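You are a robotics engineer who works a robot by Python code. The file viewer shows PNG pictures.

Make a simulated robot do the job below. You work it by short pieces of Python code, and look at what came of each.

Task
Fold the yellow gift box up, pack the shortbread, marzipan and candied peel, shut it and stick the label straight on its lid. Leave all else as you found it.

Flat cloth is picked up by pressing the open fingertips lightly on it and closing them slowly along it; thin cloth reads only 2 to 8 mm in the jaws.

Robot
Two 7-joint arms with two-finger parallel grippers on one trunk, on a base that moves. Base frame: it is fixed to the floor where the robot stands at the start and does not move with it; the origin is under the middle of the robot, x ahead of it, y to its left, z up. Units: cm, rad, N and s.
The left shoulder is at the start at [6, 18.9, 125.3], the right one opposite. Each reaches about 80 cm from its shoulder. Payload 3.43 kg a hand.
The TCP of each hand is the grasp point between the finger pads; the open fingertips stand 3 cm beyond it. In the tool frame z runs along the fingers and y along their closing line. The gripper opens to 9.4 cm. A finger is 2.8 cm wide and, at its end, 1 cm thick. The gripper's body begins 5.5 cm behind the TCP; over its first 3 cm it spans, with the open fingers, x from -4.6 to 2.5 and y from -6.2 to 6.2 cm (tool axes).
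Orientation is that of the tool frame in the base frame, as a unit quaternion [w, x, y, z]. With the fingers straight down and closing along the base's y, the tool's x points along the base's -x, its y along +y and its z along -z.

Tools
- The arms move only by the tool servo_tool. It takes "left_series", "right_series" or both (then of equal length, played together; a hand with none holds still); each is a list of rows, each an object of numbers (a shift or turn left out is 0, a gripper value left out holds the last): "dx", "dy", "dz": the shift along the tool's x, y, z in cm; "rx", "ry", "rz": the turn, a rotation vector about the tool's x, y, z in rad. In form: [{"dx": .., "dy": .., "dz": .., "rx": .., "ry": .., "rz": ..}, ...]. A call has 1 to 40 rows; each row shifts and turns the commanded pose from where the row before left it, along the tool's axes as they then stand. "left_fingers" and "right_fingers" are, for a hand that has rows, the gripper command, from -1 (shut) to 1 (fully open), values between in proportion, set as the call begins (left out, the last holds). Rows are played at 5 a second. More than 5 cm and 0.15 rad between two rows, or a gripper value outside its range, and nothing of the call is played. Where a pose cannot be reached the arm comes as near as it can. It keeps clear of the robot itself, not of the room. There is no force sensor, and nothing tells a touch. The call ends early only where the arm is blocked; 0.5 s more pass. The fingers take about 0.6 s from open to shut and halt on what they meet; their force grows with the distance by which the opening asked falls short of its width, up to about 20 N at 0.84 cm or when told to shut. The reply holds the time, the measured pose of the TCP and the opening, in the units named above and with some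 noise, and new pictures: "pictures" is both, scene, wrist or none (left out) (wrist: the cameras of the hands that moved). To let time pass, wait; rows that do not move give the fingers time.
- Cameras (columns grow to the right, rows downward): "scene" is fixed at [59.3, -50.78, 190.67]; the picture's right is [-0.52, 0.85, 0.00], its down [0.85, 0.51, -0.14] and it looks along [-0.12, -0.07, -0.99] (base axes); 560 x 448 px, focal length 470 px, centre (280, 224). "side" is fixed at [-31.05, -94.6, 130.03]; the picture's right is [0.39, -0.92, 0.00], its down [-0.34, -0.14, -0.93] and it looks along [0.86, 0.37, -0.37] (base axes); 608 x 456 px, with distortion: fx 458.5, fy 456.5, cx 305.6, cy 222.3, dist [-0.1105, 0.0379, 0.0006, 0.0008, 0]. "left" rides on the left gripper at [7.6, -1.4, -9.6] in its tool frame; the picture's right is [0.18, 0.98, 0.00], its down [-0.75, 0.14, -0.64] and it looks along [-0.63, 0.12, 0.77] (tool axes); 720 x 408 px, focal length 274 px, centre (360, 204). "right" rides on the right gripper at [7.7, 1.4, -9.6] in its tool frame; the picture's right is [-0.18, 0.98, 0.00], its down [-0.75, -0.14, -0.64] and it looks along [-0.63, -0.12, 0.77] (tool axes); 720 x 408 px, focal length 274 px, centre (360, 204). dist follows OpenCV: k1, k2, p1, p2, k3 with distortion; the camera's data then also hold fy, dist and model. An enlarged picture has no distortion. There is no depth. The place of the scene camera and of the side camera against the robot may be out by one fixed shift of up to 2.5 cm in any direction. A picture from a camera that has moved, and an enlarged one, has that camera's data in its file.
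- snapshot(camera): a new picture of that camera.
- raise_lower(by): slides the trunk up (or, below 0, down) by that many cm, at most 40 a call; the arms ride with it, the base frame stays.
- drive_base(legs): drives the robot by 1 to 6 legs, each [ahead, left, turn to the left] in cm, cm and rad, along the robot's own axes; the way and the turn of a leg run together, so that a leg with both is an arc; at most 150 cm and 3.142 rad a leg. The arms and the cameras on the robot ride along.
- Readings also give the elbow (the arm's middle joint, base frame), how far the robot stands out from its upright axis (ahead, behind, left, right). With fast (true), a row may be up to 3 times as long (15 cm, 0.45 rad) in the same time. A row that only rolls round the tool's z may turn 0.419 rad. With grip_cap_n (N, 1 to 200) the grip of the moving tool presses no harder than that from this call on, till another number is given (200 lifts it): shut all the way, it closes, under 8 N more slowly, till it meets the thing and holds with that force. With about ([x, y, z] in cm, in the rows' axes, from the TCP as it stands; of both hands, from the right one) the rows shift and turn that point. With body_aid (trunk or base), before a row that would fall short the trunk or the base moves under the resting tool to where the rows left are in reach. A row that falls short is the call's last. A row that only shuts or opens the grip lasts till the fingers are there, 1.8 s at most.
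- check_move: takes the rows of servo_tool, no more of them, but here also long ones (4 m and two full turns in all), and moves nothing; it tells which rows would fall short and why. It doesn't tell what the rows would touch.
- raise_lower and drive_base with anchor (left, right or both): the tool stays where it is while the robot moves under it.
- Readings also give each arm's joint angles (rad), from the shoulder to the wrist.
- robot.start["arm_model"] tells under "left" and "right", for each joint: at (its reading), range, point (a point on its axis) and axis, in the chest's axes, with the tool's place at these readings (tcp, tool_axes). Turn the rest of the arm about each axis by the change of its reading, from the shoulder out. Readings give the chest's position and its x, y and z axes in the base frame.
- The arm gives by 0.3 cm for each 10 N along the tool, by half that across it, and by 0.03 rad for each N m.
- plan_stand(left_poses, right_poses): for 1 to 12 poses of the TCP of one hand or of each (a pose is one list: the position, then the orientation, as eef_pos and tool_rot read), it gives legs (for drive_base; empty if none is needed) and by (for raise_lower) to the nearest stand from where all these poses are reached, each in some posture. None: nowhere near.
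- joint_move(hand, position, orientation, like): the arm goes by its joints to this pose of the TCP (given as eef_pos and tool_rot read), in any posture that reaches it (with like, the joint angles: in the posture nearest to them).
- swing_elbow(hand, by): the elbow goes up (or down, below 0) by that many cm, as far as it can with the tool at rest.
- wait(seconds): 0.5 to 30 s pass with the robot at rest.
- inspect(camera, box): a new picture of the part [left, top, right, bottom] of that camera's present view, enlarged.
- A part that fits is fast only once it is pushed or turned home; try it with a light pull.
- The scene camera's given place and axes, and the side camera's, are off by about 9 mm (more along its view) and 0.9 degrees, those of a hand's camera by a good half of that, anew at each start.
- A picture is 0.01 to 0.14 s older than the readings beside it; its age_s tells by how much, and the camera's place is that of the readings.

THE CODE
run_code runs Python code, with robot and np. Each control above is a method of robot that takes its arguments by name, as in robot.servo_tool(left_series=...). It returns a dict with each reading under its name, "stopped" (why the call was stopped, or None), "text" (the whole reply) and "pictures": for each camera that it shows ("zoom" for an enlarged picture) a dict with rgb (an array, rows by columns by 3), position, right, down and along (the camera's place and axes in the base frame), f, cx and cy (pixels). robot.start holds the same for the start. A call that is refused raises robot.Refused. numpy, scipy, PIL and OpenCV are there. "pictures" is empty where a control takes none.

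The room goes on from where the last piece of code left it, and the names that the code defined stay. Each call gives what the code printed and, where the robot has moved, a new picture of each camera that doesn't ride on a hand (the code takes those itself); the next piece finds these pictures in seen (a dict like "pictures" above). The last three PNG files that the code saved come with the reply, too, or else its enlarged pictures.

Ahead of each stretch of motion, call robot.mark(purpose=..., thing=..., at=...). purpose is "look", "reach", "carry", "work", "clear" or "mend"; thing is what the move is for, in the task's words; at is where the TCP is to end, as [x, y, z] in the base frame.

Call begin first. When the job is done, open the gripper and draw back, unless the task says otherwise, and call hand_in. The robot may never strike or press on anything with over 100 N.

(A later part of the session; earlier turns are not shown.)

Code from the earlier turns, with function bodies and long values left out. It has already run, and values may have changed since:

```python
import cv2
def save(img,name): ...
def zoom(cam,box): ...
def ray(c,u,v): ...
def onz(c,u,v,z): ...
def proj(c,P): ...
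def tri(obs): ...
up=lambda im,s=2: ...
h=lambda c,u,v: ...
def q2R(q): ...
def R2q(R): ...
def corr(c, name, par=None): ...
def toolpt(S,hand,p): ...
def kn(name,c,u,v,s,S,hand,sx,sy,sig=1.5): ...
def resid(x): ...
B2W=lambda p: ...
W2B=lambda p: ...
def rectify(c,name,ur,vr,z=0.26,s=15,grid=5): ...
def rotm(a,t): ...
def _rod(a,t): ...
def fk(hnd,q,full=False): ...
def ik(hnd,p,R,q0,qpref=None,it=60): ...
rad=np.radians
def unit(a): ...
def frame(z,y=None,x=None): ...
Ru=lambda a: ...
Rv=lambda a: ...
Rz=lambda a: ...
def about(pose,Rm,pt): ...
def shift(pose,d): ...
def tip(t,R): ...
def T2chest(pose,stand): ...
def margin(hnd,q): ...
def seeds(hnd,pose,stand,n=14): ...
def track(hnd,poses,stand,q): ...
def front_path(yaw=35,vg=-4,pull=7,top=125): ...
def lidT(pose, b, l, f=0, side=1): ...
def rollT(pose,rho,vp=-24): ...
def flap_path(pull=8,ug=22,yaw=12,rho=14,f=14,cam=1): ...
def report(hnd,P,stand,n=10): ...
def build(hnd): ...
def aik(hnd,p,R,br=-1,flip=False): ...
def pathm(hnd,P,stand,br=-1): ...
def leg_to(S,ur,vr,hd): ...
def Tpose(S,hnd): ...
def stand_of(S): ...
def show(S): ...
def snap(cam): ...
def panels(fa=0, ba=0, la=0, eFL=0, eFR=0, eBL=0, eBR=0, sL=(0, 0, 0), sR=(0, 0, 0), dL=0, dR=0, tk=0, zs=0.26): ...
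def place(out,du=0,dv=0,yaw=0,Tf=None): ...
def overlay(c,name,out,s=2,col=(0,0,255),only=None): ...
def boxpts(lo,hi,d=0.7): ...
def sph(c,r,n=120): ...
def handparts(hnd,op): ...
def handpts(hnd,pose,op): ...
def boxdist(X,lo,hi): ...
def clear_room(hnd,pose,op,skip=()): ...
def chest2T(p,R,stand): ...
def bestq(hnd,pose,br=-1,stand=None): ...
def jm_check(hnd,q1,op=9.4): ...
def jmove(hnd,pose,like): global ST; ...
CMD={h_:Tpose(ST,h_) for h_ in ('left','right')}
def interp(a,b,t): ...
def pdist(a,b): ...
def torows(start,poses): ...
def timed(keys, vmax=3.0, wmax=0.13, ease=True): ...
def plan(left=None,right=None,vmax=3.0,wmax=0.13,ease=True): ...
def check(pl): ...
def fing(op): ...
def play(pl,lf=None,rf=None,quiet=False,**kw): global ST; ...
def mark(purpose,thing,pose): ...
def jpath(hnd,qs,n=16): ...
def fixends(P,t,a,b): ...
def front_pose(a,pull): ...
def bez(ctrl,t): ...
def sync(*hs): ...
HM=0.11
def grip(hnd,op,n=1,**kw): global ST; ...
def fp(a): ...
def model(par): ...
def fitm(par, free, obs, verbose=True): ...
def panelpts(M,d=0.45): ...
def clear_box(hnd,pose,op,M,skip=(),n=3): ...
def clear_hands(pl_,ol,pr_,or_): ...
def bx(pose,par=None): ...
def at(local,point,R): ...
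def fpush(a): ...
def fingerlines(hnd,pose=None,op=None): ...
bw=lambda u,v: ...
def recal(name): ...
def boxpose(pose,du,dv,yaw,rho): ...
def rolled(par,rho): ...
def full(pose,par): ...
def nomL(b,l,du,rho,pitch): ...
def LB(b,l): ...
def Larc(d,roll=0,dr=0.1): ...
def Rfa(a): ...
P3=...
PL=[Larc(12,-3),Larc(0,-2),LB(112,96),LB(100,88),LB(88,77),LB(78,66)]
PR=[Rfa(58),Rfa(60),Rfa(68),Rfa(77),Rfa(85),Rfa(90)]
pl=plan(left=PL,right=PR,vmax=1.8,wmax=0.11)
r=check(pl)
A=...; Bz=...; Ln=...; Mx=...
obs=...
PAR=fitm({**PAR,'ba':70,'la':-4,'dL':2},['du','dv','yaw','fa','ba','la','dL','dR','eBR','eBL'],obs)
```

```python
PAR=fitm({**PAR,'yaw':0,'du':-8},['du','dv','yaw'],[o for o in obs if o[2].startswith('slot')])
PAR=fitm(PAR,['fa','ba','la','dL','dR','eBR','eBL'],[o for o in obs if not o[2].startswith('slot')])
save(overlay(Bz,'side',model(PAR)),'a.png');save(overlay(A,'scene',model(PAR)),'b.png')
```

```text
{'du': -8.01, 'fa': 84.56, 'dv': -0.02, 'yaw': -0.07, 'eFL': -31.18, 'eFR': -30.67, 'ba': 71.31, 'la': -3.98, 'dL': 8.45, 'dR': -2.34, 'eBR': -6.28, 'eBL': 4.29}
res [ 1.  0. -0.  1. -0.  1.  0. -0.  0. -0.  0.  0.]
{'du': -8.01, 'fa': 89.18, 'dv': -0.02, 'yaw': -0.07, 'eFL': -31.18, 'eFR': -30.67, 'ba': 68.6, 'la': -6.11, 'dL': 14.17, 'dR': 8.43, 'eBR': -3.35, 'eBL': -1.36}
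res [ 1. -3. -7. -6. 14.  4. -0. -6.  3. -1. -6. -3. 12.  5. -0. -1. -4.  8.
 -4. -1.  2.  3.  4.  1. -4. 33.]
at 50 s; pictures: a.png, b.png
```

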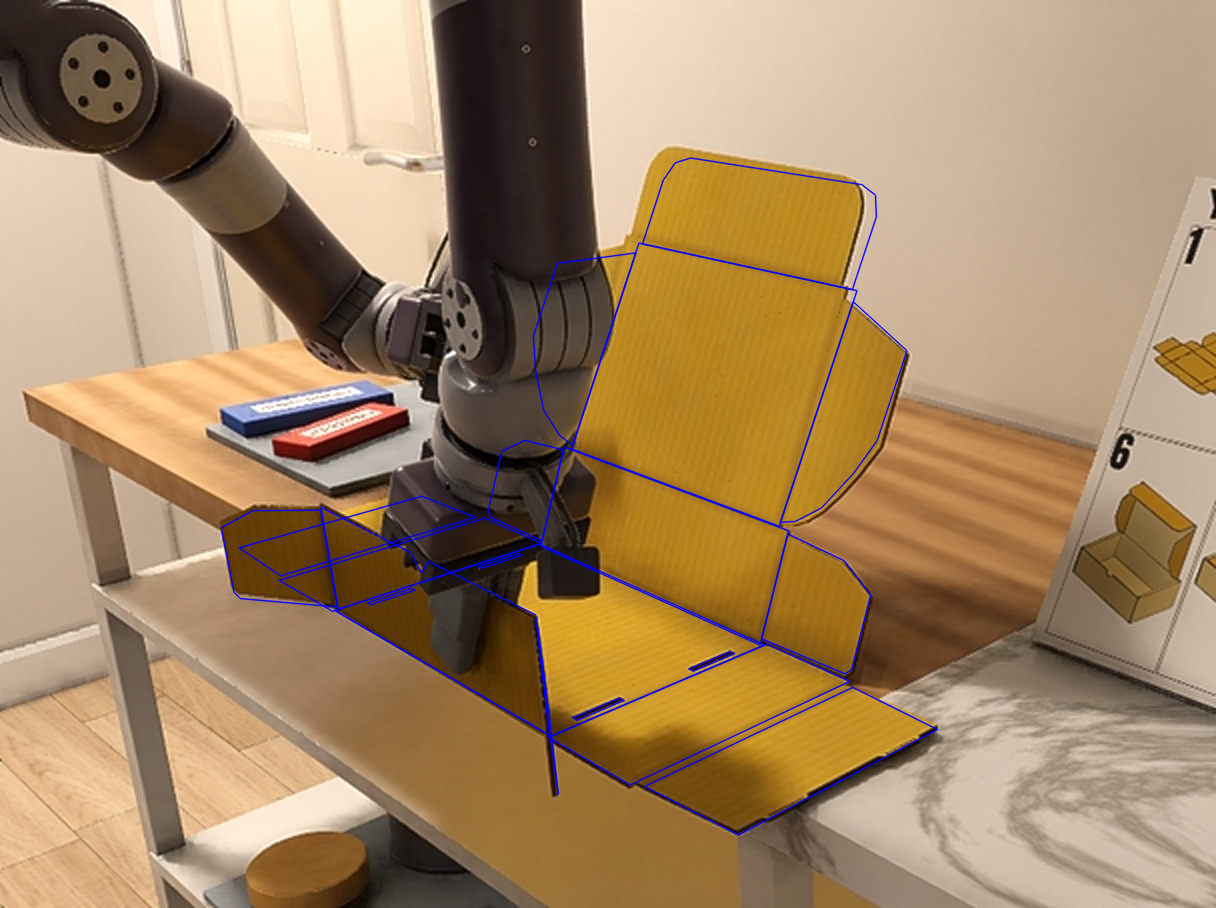

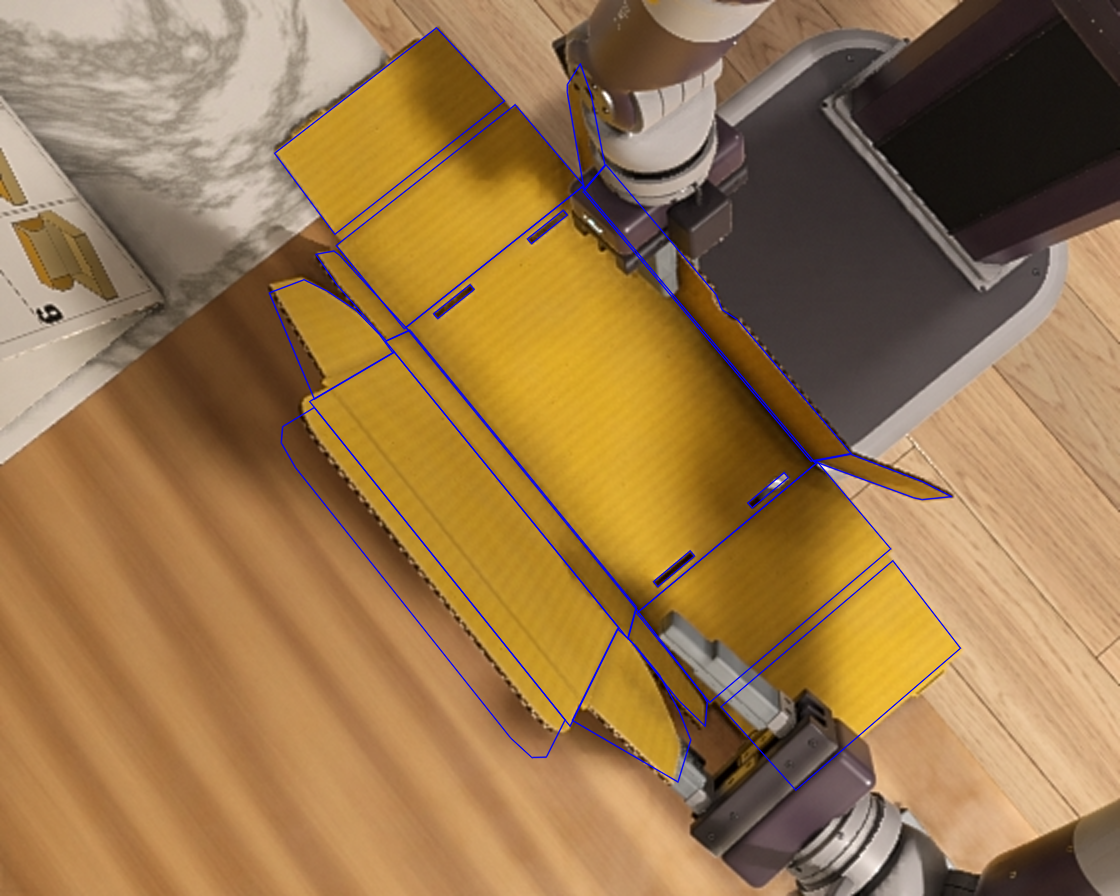

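```python
PAR=fitm({**PAR,'la':-1,'dL':2,'dR':0},['fa','ba','la','dL','dR','eBR','eBL'],[o for o in obs[:-1] if not o[2].startswith('slot')])
def down(fwd=0,out=0,side=1,roll=0):
    # fingers down, leaning: fwd>0 points away from the robot, out>0 puts the wrist outboard
    z=unit([np.tan(rad(fwd)),-side*np.tan(rad(out)),-1]); return frame(z,x=[-1,0,0])@Rz(roll)
def touch(hnd,pose,op,X,n,half=0.11,parts=('fp','fm')):
    # slide the pose along n until the fingers just touch the face (with normal n) of polygon X (mid-plane)
    c=X.mean(0); _,_,Vt=np.linalg.svd(X-c); Y=((X-c)@Vt[:2].T).astype(np.float32)
    H=handpts(hnd,pose,op); Pn=np.vstack([H[k] for k in parts]); g=(Pn-c)@Vt[:2].T
    ins=np.array([cv2.pointPolygonTest(Y,(float(a),float(b)),True)>-0.15 for a,b in g])
    if not ins.any(): return None
    return shift(pose,n*(half-((Pn[ins]-c)@n).min()))
def midmodel(par):
    d=panels.__defaults__; panels.__defaults__=d[:-1]+(HM,)
    try: return model(par)
    finally: panels.__defaults__=d
def earpush(hnd,name,e,R,par,r=5.0,h=2.6,gap=0.0,op=0):
    X=midmodel({**par,name:e})[name]; d=unit(X[1]-X[0]); upv=unit(X[5]-X[0])
    X2=midmodel({**par,name:e-1})[name]; n=unit(np.cross(d,upv)); n=n if n@(X2[1]-X[1])>0 else -n
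    t=X[0]+d*r+upv*(h-0.4)+n*1.5
    ps=touch(hnd,tip(t,R),op,X,n); return shift(ps,n*gap)
RD=down(8,8)
E=[-32]+list(range(-15,136,15))
FE=[earpush('left','eFL',e,RD,PAR,gap=0.5 if e==-32 else 0) for e in E]
for e,ps in list(zip(E,FE))[::2]+[(170,earpush('left','eFL',170,RD,PAR))]: print(e,(ps[0]+3*ps[1][:,2]).round(1),clear_box('left',ps,0,model({**PAR,'eFL':e}),skip=[('f','eFL')],n=2),clear_hands(ps,0,CMD['right'],0.7),round(bestq('left',ps,1)[1],2))
print(bestq('left',FE[0],1)[0].round(2))
```

```text
{'du': -8.01, 'fa': 89.18, 'dv': -0.02, 'yaw': -0.07, 'eFL': -31.18, 'eFR': -30.67, 'ba': 69.26, 'la': -2.42, 'dL': 3.35, 'dR': 1.05, 'eBR': -3.71, 'eBL': -1.85}
res [-0. -3. -4. -5.  1. -2. -1. -6.  3. -1. -6. -3. -2.  0. -0. -1. -2.  4.
 -4. -1.  2.  3.  4.  5.]
-32 [-20.4  14.4   2.6] [(4.0, 'fm', 'front'), (4.1, 'fp', 'outL')] (13.5, 'body', 'cube') 0.3
0 [-17.1  16.5   2.7] [(2.5, 'fp', 'outL'), (2.6, 'fm', 'outL')] (15.4, 'body', 'cube') 0.49
30 [-14.7  16.7   2.7] [(2.2, 'fp', 'outL'), (2.3, 'fm', 'outL')] (15.6, 'body', 'cube') 0.69
60 [-12.1  15.4   2.8] [(2.2, 'fp', 'outL'), (2.3, 'fm', 'outL')] (14.3, 'body', 'cube') 0.82
90 [-10.6  12.8   2.8] [(2.2, 'fp', 'outL'), (2.4, 'fm', 'outL')] (11.7, 'body', 'cube') 0.84
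120 [-10.3  10.7   2.8] [(2.2, 'fp', 'base'), (2.2, 'fp', 'outL')] (9.7, 'body', 'cube') 0.87
170 [-12.7   6.9   2.8] [(0.8, 'fm', 'front'), (0.8, 'fp', 'front')] (5.9, 'body', 'cube') 0.82
[-0.33  0.07  1.36  1.63  2.38  0.12 -2.03]
at 50 s; pictures: none, as the robot has not moved
```

```python
def downF(fwd=0,out=0,side=1):
    z=unit([np.tan(rad(fwd)),-side*np.tan(rad(out)),-1]); return frame(z,x=[1,0,0])
RD=downF(10,24)
E=[-32]+list(range(-15,136,15))
FE=[earpush('left','eFL',e,RD,PAR,gap=0.6 if e==-32 else 0) for e in E]
for e,ps in list(zip(E,FE))[::2]+[(170,earpush('left','eFL',170,RD,PAR))]: print(e,(ps[0]+3*ps[1][:,2]).round(1),clear_box('left',ps,0,model({**PAR,'eFL':e}),skip=[('f','eFL')],n=2),clear_hands(ps,0,CMD['right'],0.7),round(bestq('left',ps,-1)[1],2))
sync('left'); L0=CMD['left']
L1_=shift(L0,-6.5*L0[1][:,2]+[0,0,1.5])
tt=np.linspace(0,1,11)[1:]
TR=[(bez([L1_[0],L1_[0]+[-2,3,3],[-22,26,14],FE[0][0]+[-2.5,2.5,3],FE[0][0]],t),interp(L0,FE[0],min(1,t*1.15))[1]) for t in tt]
for ps in [L1_]+TR: print(ps[0].round(1),clear_box('left',ps,4.5,model(PAR),n=1),clear_room('left',ps,4.5))
r=check(plan(left=[L1_]+TR+FE[1:]+[earpush('left','eFL',170,RD,PAR)],vmax=3.5))
```

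```text
-32 [-20.8  14.2   2.6] [(4.3, 'fm', 'outL'), (4.3, 'fp', 'front')] (16.0, 'body', 'cube') 0.62
0 [-17.1  16.5   2.7] [(2.2, 'fm', 'outL'), (2.6, 'fp', 'outL')] (18.0, 'body', 'cube') 0.73
30 [-14.6  16.7   2.7] [(1.9, 'fm', 'outL'), (2.3, 'fp', 'outL')] (18.1, 'body', 'cube') 0.75
60 [-12.1  15.3   2.8] [(1.9, 'fm', 'outL'), (2.3, 'fp', 'outL')] (16.7, 'body', 'cube') 0.82
90 [-10.6  12.6   2.8] [(2.0, 'fm', 'outL'), (2.4, 'fp', 'outL')] (14.0, 'body', 'cube') 0.85
120 [-10.5  10.4   2.8] [(2.0, 'fm', 'base'), (2.0, 'fm', 'outL')] (11.8, 'body', 'cube') 0.83
170 [-12.8   6.9   2.8] [(0.5, 'fm', 'front'), (0.6, 'fp', 'front')] (8.3, 'body', 'cube') 0.81
[ 1.8 20.8 13.9] [(1.4, 'fm', 'dustL')] (5.13, 'wrist', 'packs')
[-0.1 21.9 14.8] [(3.1, 'fm', 'dustL')] (8.35, 'wrist', 'packs')
[-3.4 22.8 15. ] [(5.6, 'fm', 'dustL')] (9.49, 'body', 'packs')
[-7.5 23.2 14.7] [(9.3, 'fm', 'dustL')] (10.65, 'body', 'packs')
[-11.6  23.   13.9] [(8.8, 'fp', 'eFL')] (9.64, 'fm', 'table')
[-15.5  22.4  12.8] [(6.0, 'fp', 'eFL')] (8.82, 'fm', 'table')
[-18.6  21.3  11.4] [(4.2, 'fm', 'eFL')] (9.04, 'fm', 'table')
[-20.7  19.9   9.8] [(2.5, 'fm', 'eFL')] (9.15, 'fm', 'table')
[-21.8  18.2   8.2] [(1.2, 'fm', 'eFL')] (9.45, 'fm', 'table')
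[-22.   16.6   6.7] [(0.9, 'fm', 'eFL')] (9.31, 'fm', 'table')
[-21.3  15.4   5.3] [(0.4, 'fm', 'eFL')] (8.32, 'fm', 'table')
check: every row is in reach
at 50 s; pictures: scene, side
```

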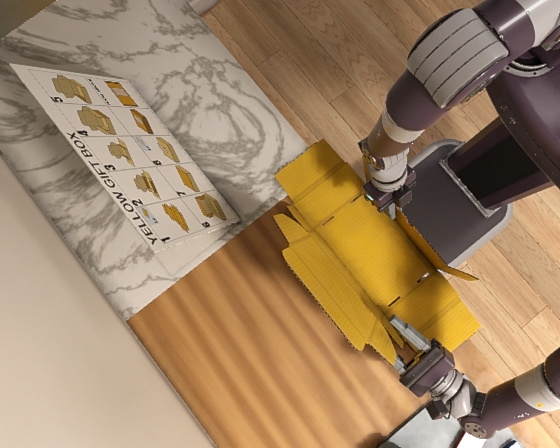

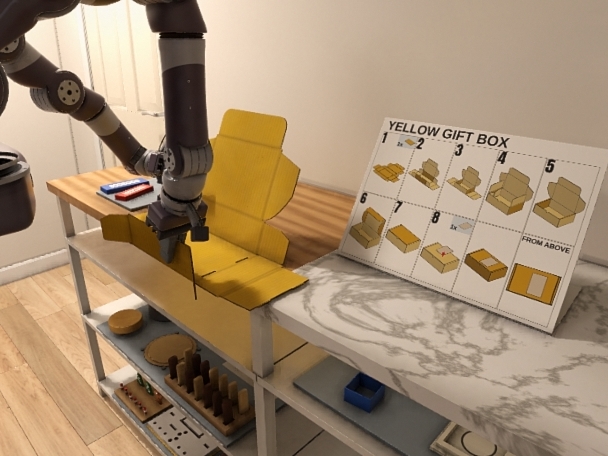

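```python
mark('clear','yellow gift box: lid wing',L1_)
play(plan(left=[L1_],vmax=3.5,ease=False),quiet=True)
mark('reach','yellow gift box: front left ear',FE[0])
play(plan(left=TR,vmax=4.0,wmax=0.14),lf=0,quiet=True)
mark('work','yellow gift box: fold front left ear in',FE[-1])
play(plan(left=FE[1:],vmax=1.8))
Mx=model({**PAR,'eFL':135})
save(overlay(zoom('scene',[340,190,510,340]),'scene',Mx),'a.png');save(overlay(snap('left'),'left',Mx,only=['eFL','front','slot']),'b.png')
```

```text
t 57.7 stopped None stand [-51.64   6.49  -0.49 125.84]
  left tcp [-11.25  10.53   5.43] tip [-10.77   9.33   2.72] z [ 0.158 -0.399 -0.903] y [ 0.005 -0.915  0.405] open 0.0 q [-0.2   0.4   1.13  1.39 -1.49 -0.37 -1.37]
  right tcp [-15.68  -5.03   5.23] tip [-15.68  -3.79   2.5 ] z [-0.001  0.415 -0.91 ] y [-1.    -0.003  0.   ] open 0.77 q [ 0.03  0.74  0.52  1.89 -1.58 -0.43 -0.03]
  err left [ 0.06  0.1  -0.05] rot [0.1 0.2 0.2] rows 11
at 58 s; pictures: scene, side, a.png, b.png
```

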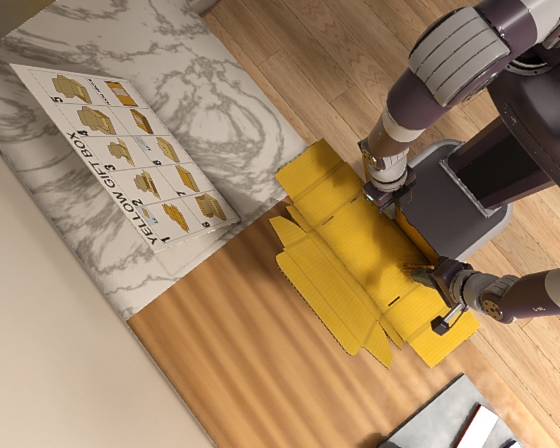

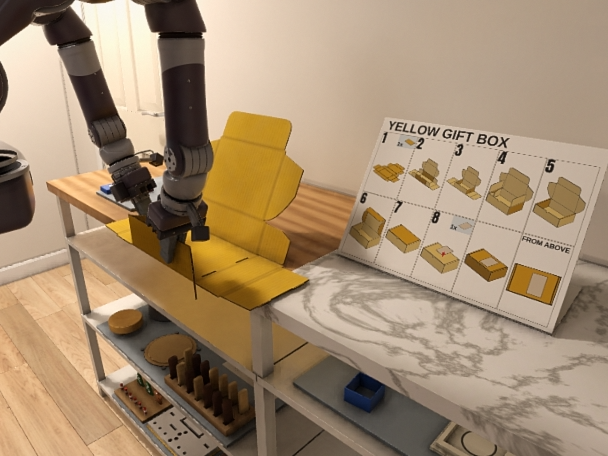

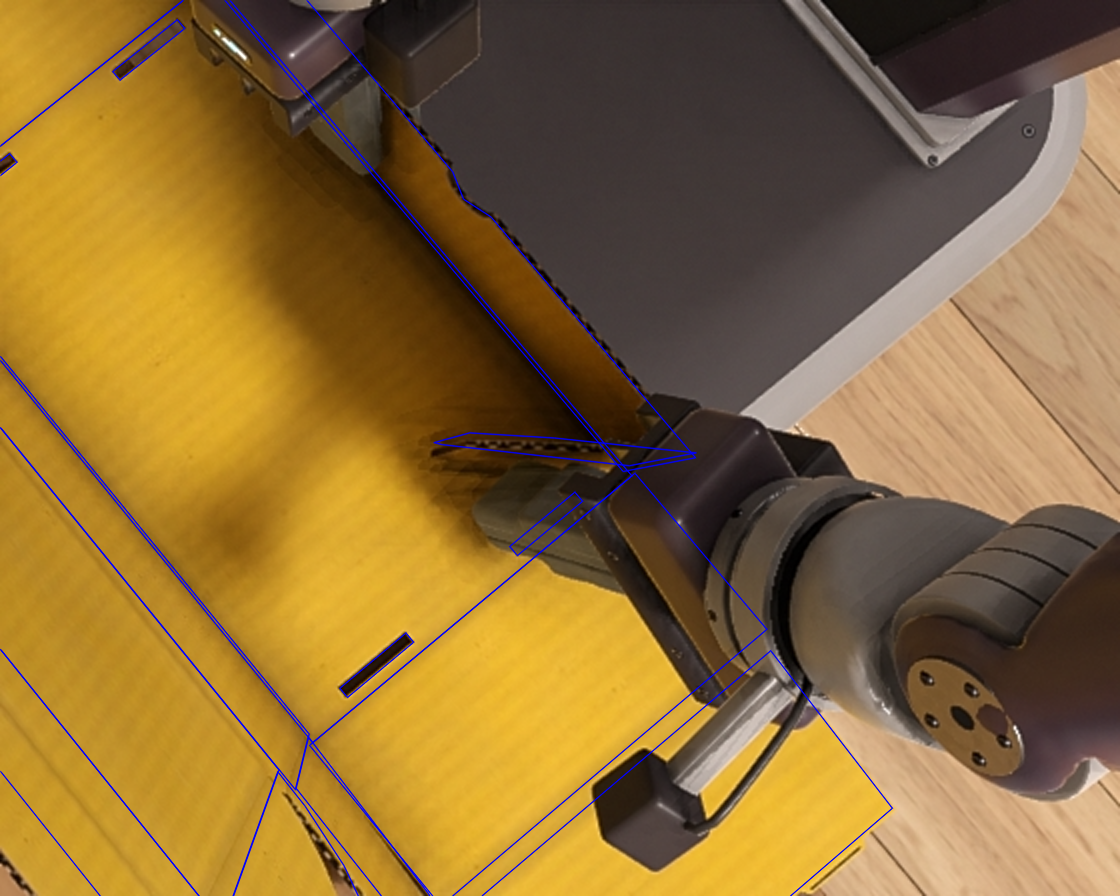

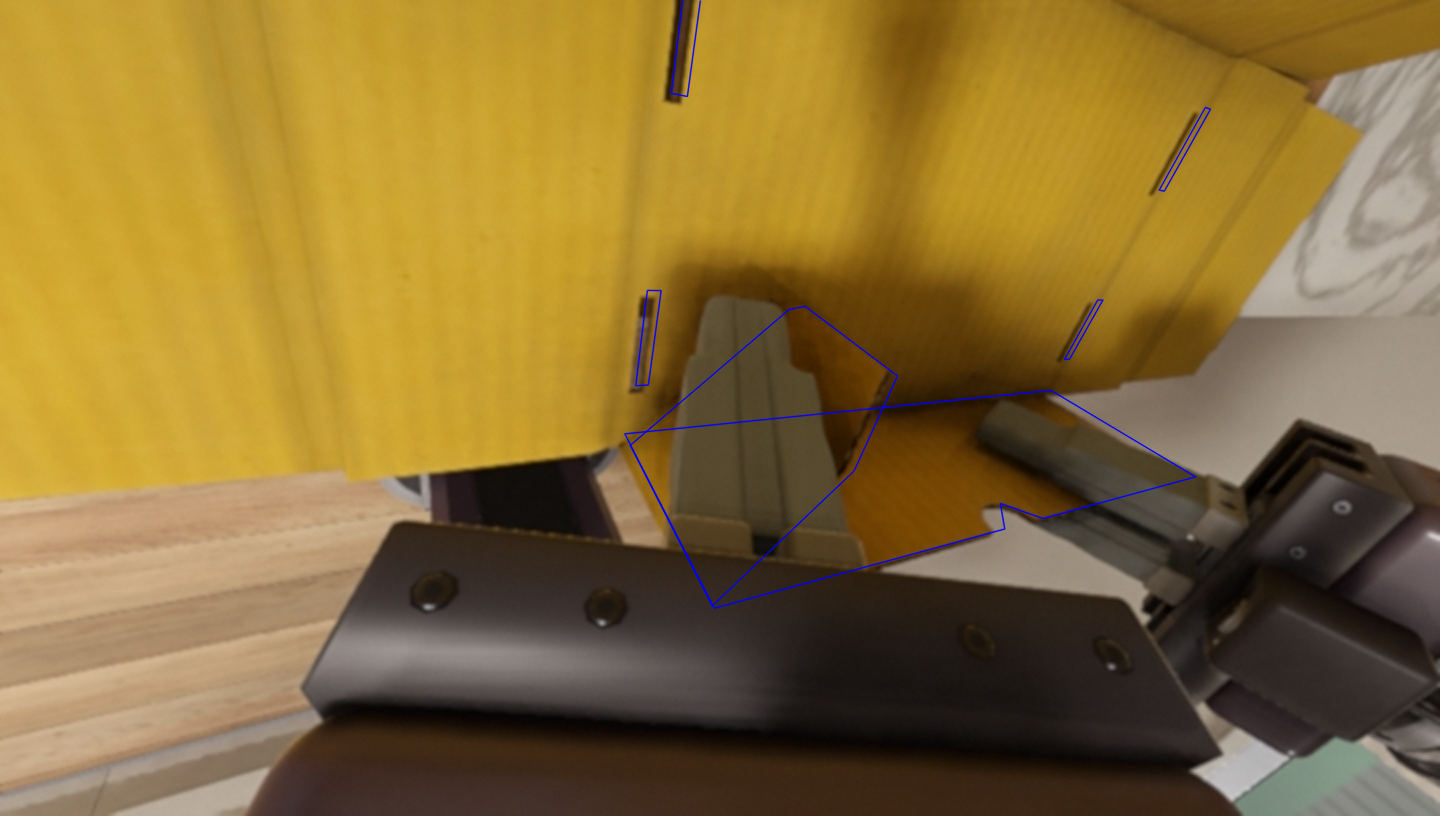

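```python
P=[earpush('left','eFL',e,RD,PAR) for e in (150,162,171)]
mark('work','yellow gift box: crease front left ear',P[-1])
play(plan(left=P,vmax=1.2))
Mx=model({**PAR,'eFL':171})
save(overlay(snap('left'),'left',Mx,only=['eFL','front','slot']),'a.png')
P=[earpush('left','eFL',e,RD,PAR) for e in (150,130,110,90,75,62)]
mark('work','yellow gift box: let front left ear spring back',P[-1])
play(plan(left=P,vmax=2.0))
Mx=model({**PAR,'eFL':90}); A=zoom('scene',[240,150,510,390]); Ln=snap('left')
save(overlay(A,'scene',Mx),'b.png');save(overlay(Ln,'left',Mx,only=['eFL','front','slot']),'c.png')
```

```text
t 59.0 stopped None stand [-51.65   6.51  -0.49 125.84]
  left tcp [-13.29   8.2    5.58] tip [-12.82   6.99   2.87] z [ 0.156 -0.403 -0.902] y [ 0.003 -0.913  0.409] open 0.0 q [-0.29  0.33  1.22  1.38 -1.37 -0.35 -1.4 ]
  right tcp [-15.68  -4.99   5.22] tip [-15.69  -3.75   2.49] z [-0.002  0.415 -0.91 ] y [-1.    -0.004 -0.   ] open 0.77 q [ 0.03  0.74  0.52  1.89 -1.58 -0.43 -0.03]
  err left [0.04 0.13 0.12] rot [-0.1  0.2  0.1] rows 4
t 60.6 stopped None stand [-51.64   6.54  -0.49 125.84]
  left tcp [-12.58  16.42   5.38] tip [-12.11  15.2    2.68] z [ 0.156 -0.405 -0.901] y [ 0.002 -0.912  0.41 ] open 0.0 q [-0.    0.36  1.16  1.44 -1.57 -0.41 -1.48]
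  right tcp [-15.67  -4.97   5.22] tip [-15.68  -3.71   2.49] z [-0.002  0.418 -0.909] y [-1.    -0.004  0.   ] open 0.77 q [ 0.03  0.74  0.52  1.89 -1.58 -0.43 -0.03]
  err left [-0.19  0.07 -0.09] rot [-0.2  0.2  0.1] rows 6
at 61 s; pictures: scene, side, a.png, b.png, c.png
```

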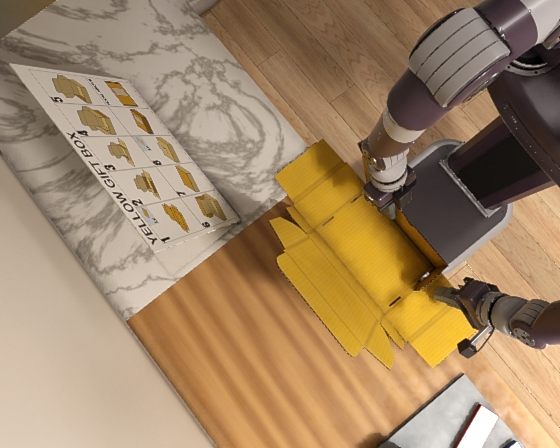

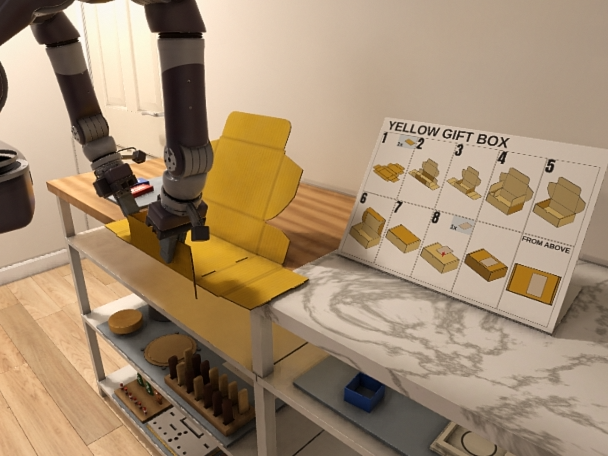

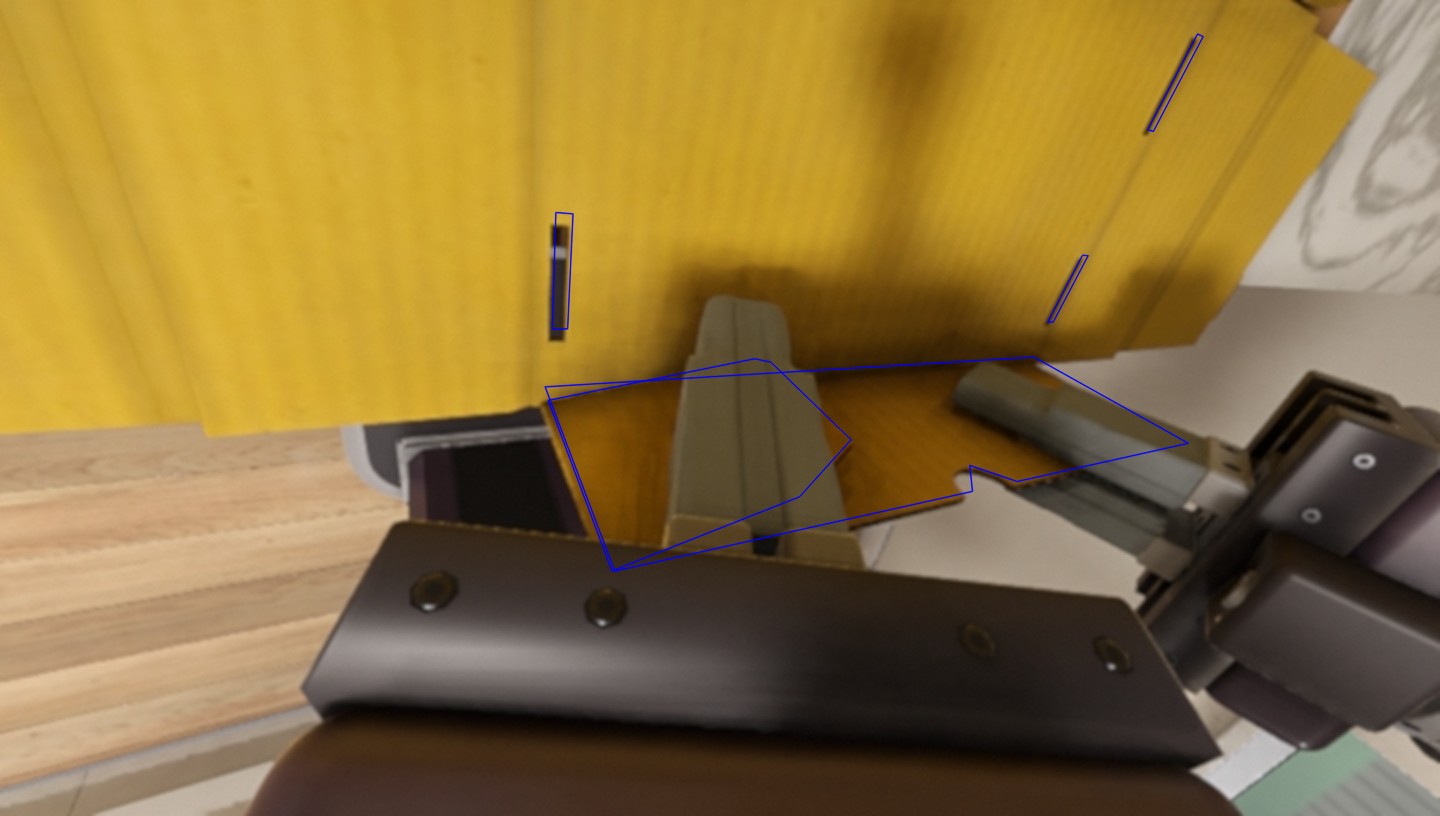

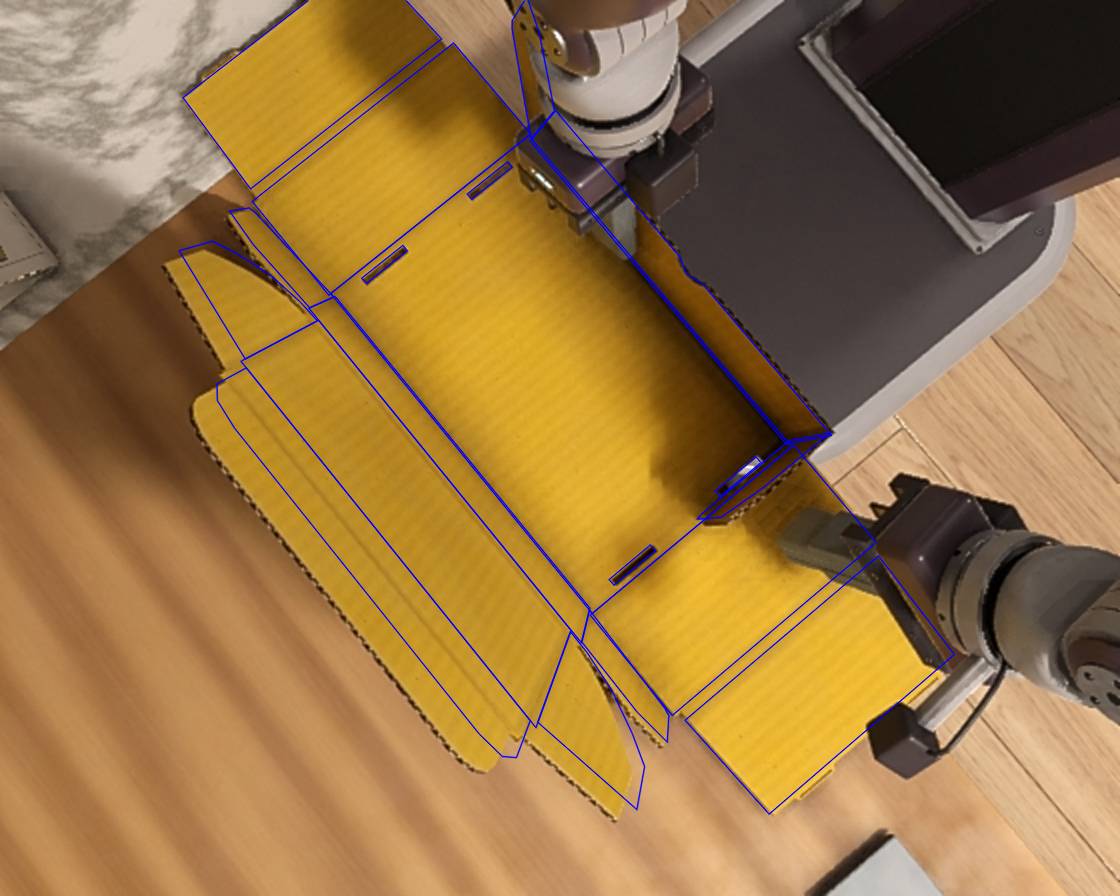

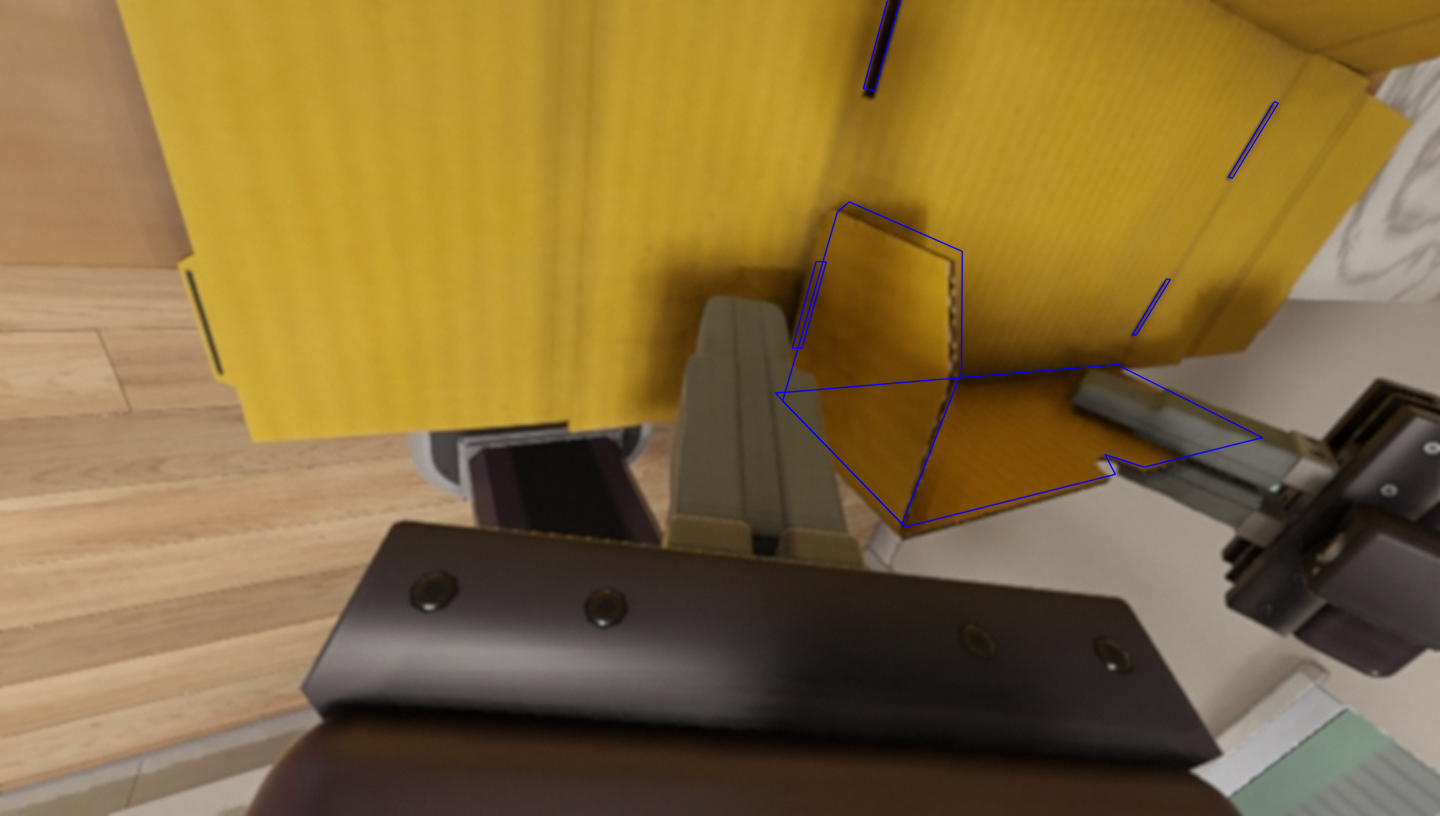

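```python
obs=[('scene',A,'dustR',5,165,265),('scene',A,'dustL',5,617,820),('scene',A,'eBL',3,663,746),('scene',A,'eBR',3,227,215),('scene',A,'lid',2,517,738),('scene',A,'lid',1,222,378),('scene',A,'eFL',3,722,525),('scene',A,'eFL',2,700,520)]
PAR=fitm({**PAR,'eFL':87,'ba':66},['ba','la','dL','eFL'],obs)
def backear(hnd,s):
    name='eB'+('L' if s>0 else 'R'); out=[]
    for e in [-4,12,28,45,62,80,98,115,132,148,162,174]:
        t=np.clip(e/174,0,1); R=downF(3+22*min(1,t*1.6),46-24*min(1,t*1.3),s)
        ba=PAR['ba']+8*np.cos(rad(e))*min(1,max(0,e)/40)
        out.append((e,ba,earpush(hnd,name,e,R,{**PAR,'ba':ba},r=5.0,h=2.4,gap=0.6 if e<0 else 0)))
    return out
BE=backear('left',1)
for e,ba,ps in BE: print(e,round(ba),(ps[0]+3*ps[1][:,2]).round(1),clear_box('left',ps,0,model({**PAR,'eBL':e,'ba':ba}),skip=[('f','eBL')],n=2),clear_hands(ps,0,CMD['right'],0.7)[0],clear_room('left',ps,0)[0],round(bestq('left',ps,-1)[1],2))
sync('left'); L0=CMD['left']; B0=BE[0][2]
tt=np.linspace(0,1,11)[1:]
TR=[(bez([L0[0],L0[0]+[3,6,1],B0[0]+[-4,9,1.5],B0[0]+[2.5,6,1],B0[0]],t),interp(L0,B0,min(1,t*1.3))[1]) for t in tt]
print([(clear_box('left',ps,0,model(PAR),n=1)[0][0],clear_room('left',ps,0)[0]) for ps in TR])
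r=check(plan(left=TR+[b[2] for b in BE[1:]],vmax=3.5))
```

```text
{'du': -8.01, 'fa': 89.18, 'dv': -0.02, 'yaw': -0.07, 'eFL': 88.07, 'eFR': -30.67, 'ba': 66.05, 'la': -2.08, 'dL': 2.71, 'dR': 1.05, 'eBR': -3.71, 'eBL': -1.85}
res [-1. -1.  2.  2. -0. -1. -1. -1. -1.  4.  1. -2.  2. -4.  0.  3.]
-4 66 [ 4.4 16.2  0.6] [(2.8, 'body', 'dustL'), (3.3, 'fm', 'outL')] 25.1 -0.17 0.6
12 68 [ 2.  16.9  1.8] [(1.1, 'fm', 'outL'), (1.7, 'fp', 'outL')] 23.9 0.99 0.74
28 71 [-0.  16.9  2.5] [(1.5, 'fm', 'outL'), (2.2, 'fp', 'outL')] 22.6 1.75 0.82
45 72 [-1.8 16.3  3.1] [(2.1, 'fm', 'outL'), (2.7, 'fp', 'outL')] 21.1 2.3 0.82
62 70 [-3.  15.3  3.6] [(2.6, 'fm', 'outL'), (3.2, 'fp', 'outL')] 19.4 2.79 0.81
80 67 [-3.8 13.7  4.1] [(3.0, 'fm', 'outL'), (3.4, 'fp', 'eFL')] 16.9 3.26 0.87
98 65 [-4.  11.8  4.4] [(2.5, 'fp', 'eFL'), (2.6, 'fm', 'eFL')] 14.2 3.54 0.87
115 63 [-3.7 10.3  4.5] [(2.4, 'fm', 'eFL'), (2.6, 'fp', 'eFL')] 12.3 3.6 0.85
132 61 [-3.1  8.9  4.4] [(2.8, 'fm', 'eFL'), (3.3, 'fm', 'back')] 10.9 3.49 0.82
148 59 [-2.2  7.8  4. ] [(2.4, 'fm', 'back'), (2.6, 'fp', 'back')] 10.3 3.09 0.83
162 58 [-1.2  7.   3.4] [(1.3, 'fm', 'back'), (1.5, 'fp', 'back')] 10.3 2.54 0.88
174 58 [-0.4  6.6  2.9] [(0.4, 'fm', 'back'), (0.6, 'fp', 'back')] 10.2 2.06 0.82
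[(2.1, 2.4), (2.1, 2.32), (1.9, 2.14), (1.7, 1.85), (1.3, 1.52), (1.3, 1.19), (2.2, 0.88), (2.4, 0.57), (1.9, 0.21), (1.0, -0.17)]
check: every row is in reach
at 61 s; pictures: scene, side
```

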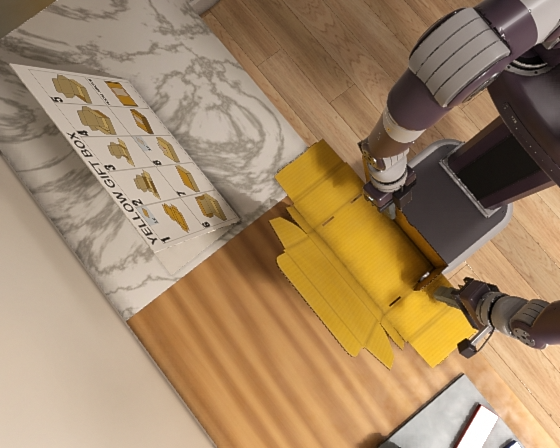

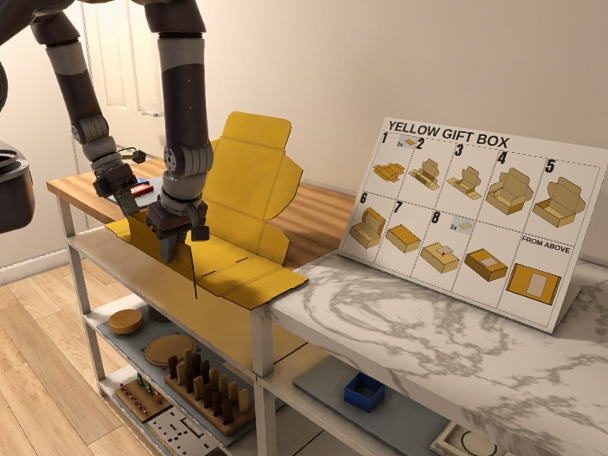

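```python
def backear(hnd,s,sway=8,emax=174):
    name='eB'+('L' if s>0 else 'R'); out=[]
    for e in [-4,12,28,45,62,80,98,115,132,148,162,emax]:
        t=np.clip(e/174,0,1); R=downF(3+22*min(1,t*1.6),46-24*min(1,t*1.3),s)
        ba=PAR['ba']+sway*np.cos(rad(e))*min(1,max(0,e)/40)
        out.append((e,ba,earpush(hnd,name,e,R,{**PAR,'ba':ba},r=5.0,h=2.4+1.6*max(0,1-(e+4)/45),gap=0.6 if e<0 else 0)))
    return out
BE=backear('left',1); B0=BE[0][2]
for e,ba,ps in BE[:4]: print(e,round(ba),(ps[0]+3*ps[1][:,2]).round(1),clear_box('left',ps,0,model({**PAR,'eBL':e,'ba':ba}),skip=[('f','eBL')],n=2),clear_room('left',ps,0))
TR=[(bez([L0[0],L0[0]+[3,6,1],B0[0]+[-4,9,1.5],B0[0]+[2.5,6,1],B0[0]],t),interp(L0,B0,min(1,t*1.3))[1]) for t in tt]
cl=[(clear_box('left',ps,0,model(PAR),n=1)[0][0],clear_room('left',ps,0)[0]) for ps in TR]; print(cl)
if min(min(c) for c in cl)>0.5:
    mark('reach','yellow gift box: back left ear',B0)
    play(plan(left=TR,vmax=3.5),quiet=True)
    mark('work','yellow gift box: fold and crease back left ear',BE[-1][2])
    play(plan(left=[b[2] for b in BE[1:]],vmax=1.6))
    Mx=model({**PAR,'eBL':174,'ba':58}); A=zoom('scene',[240,170,510,410]); Ln=snap('left')
    save(overlay(A,'scene',Mx),'b.png');save(overlay(Ln,'left',Mx,only=['eBL','back','slot']),'c.png')
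```

```text
-4 66 [ 4.6 16.2  2.3] [(2.0, 'body', 'dustL'), (3.6, 'fm', 'outL')] (1.54, 'fm', 'table')
12 68 [ 2.1 16.9  2.8] [(2.1, 'fm', 'outL'), (2.3, 'body', 'dustL')] (2.04, 'fm', 'table')
28 71 [ 0.1 16.9  3. ] [(2.0, 'fm', 'outL'), (2.6, 'fp', 'outL')] (2.19, 'fm', 'table')
45 72 [-1.8 16.3  3.1] [(2.1, 'fm', 'outL'), (2.7, 'fp', 'outL')] (2.3, 'fm', 'table')
[(2.2, 2.49), (2.4, 2.63), (2.5, 2.73), (2.5, 2.75), (2.5, 2.7), (2.5, 2.59), (2.1, 2.44), (1.9, 1.74), (1.8, 1.91), (0.9, 1.54)]
t 67.1 stopped None stand [-51.49   6.24  -0.5  125.9 ]
  left tcp [-1.46  7.49  5.59] tip [-0.27  6.46  3.04] z [ 0.396 -0.345 -0.851] y [-0.    -0.927  0.375] open 0.0 q [-0.28  0.54  1.11  1.1  -1.09 -0.25 -1.64]
  right tcp [-15.57  -5.12   5.24] tip [-15.58  -3.87   2.52] z [-0.002  0.419 -0.908] y [-1.     0.005  0.004] open 0.77 q [ 0.03  0.74  0.52  1.89 -1.58 -0.43 -0.02]
  err left [ 0.15 -0.14  0.09] rot [-0.   0.1 -0. ] rows 14
at 67 s; pictures: scene, side, b.png, c.png
```

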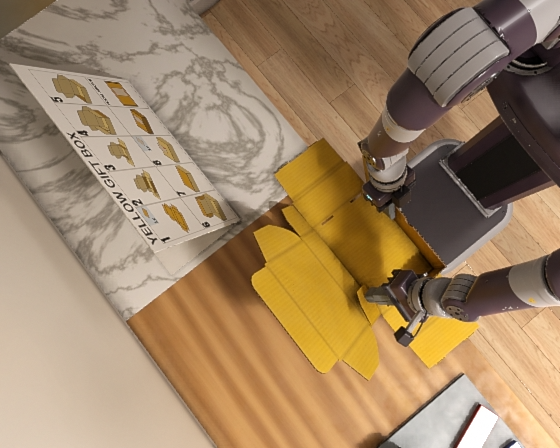

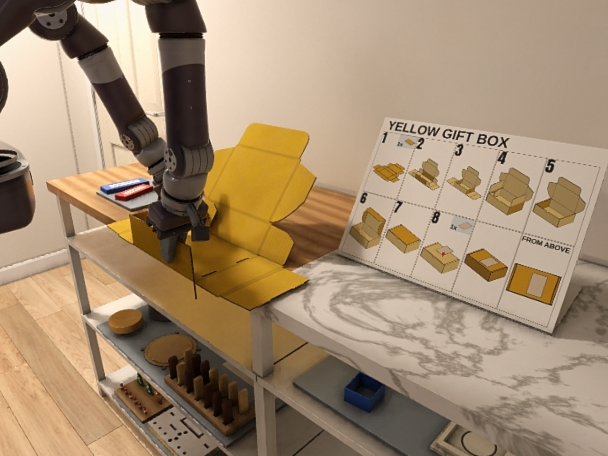

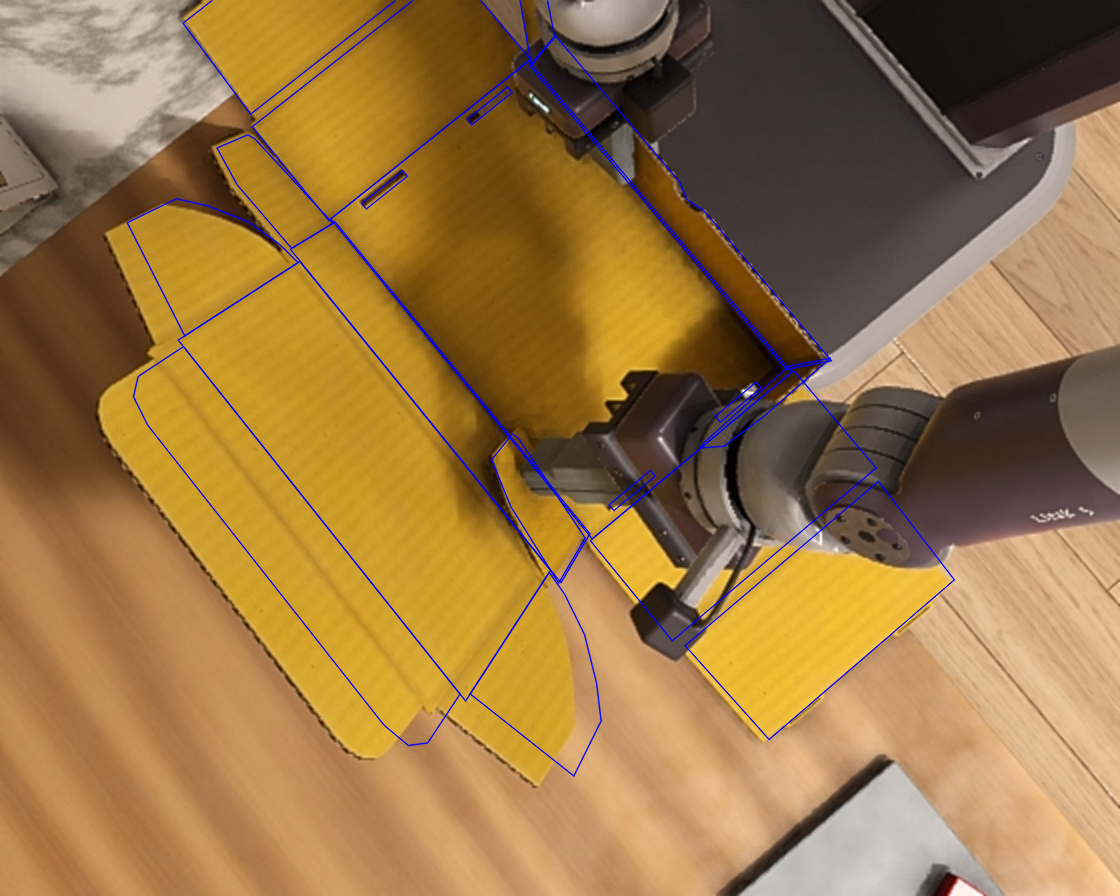

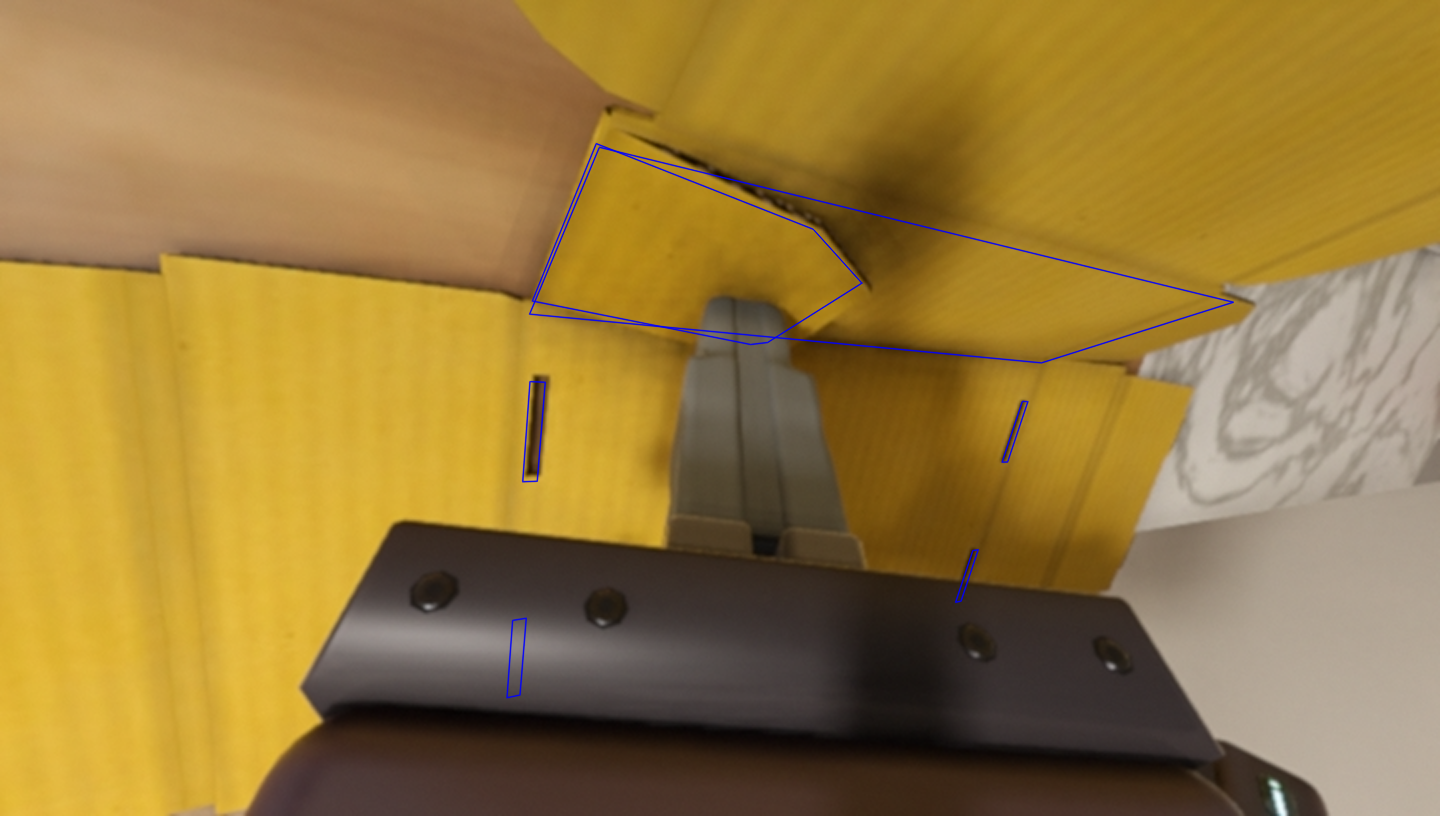

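```python
P=[BE[i][2] for i in (10,9,8,7,6,5)]+[shift(BE[4][2],[0,0,0.8])]
mark('work','yellow gift box: let back left ear spring back',P[-1])
play(plan(left=P,vmax=2.0))
Mx=model({**PAR,'eBL':88,'ba':64}); A=zoom('scene',[240,170,510,410]); Ln=snap('left'); Bz=zoom('side',[100,90,330,320])
save(overlay(Bz,'side',Mx),'a.png');save(overlay(A,'scene',Mx),'b.png');save(overlay(Ln,'left',Mx,only=['eBL','back','slot','eFL']),'c.png')
```

```text
t 68.9 stopped None stand [-51.48   6.3   -0.49 125.9 ]
  left tcp [-3.56 16.98  6.88] tip [-2.9  15.31  4.47] z [ 0.22  -0.555 -0.802] y [ 0.001 -0.822  0.569] open 0.0 q [ 0.09  0.66  0.83  1.34 -1.71 -0.62 -1.35]
  right tcp [-15.64  -5.06   5.25] tip [-15.64  -3.8    2.53] z [-0.002  0.42  -0.907] y [-1.    -0.     0.002] open 0.77 q [ 0.03  0.75  0.52  1.89 -1.59 -0.44 -0.02]
  err left [0.09 0.03 0.06] rot [ 0.2  0.2 -0. ] rows 7
at 69 s; pictures: scene, side, a.png, b.png, c.png
```

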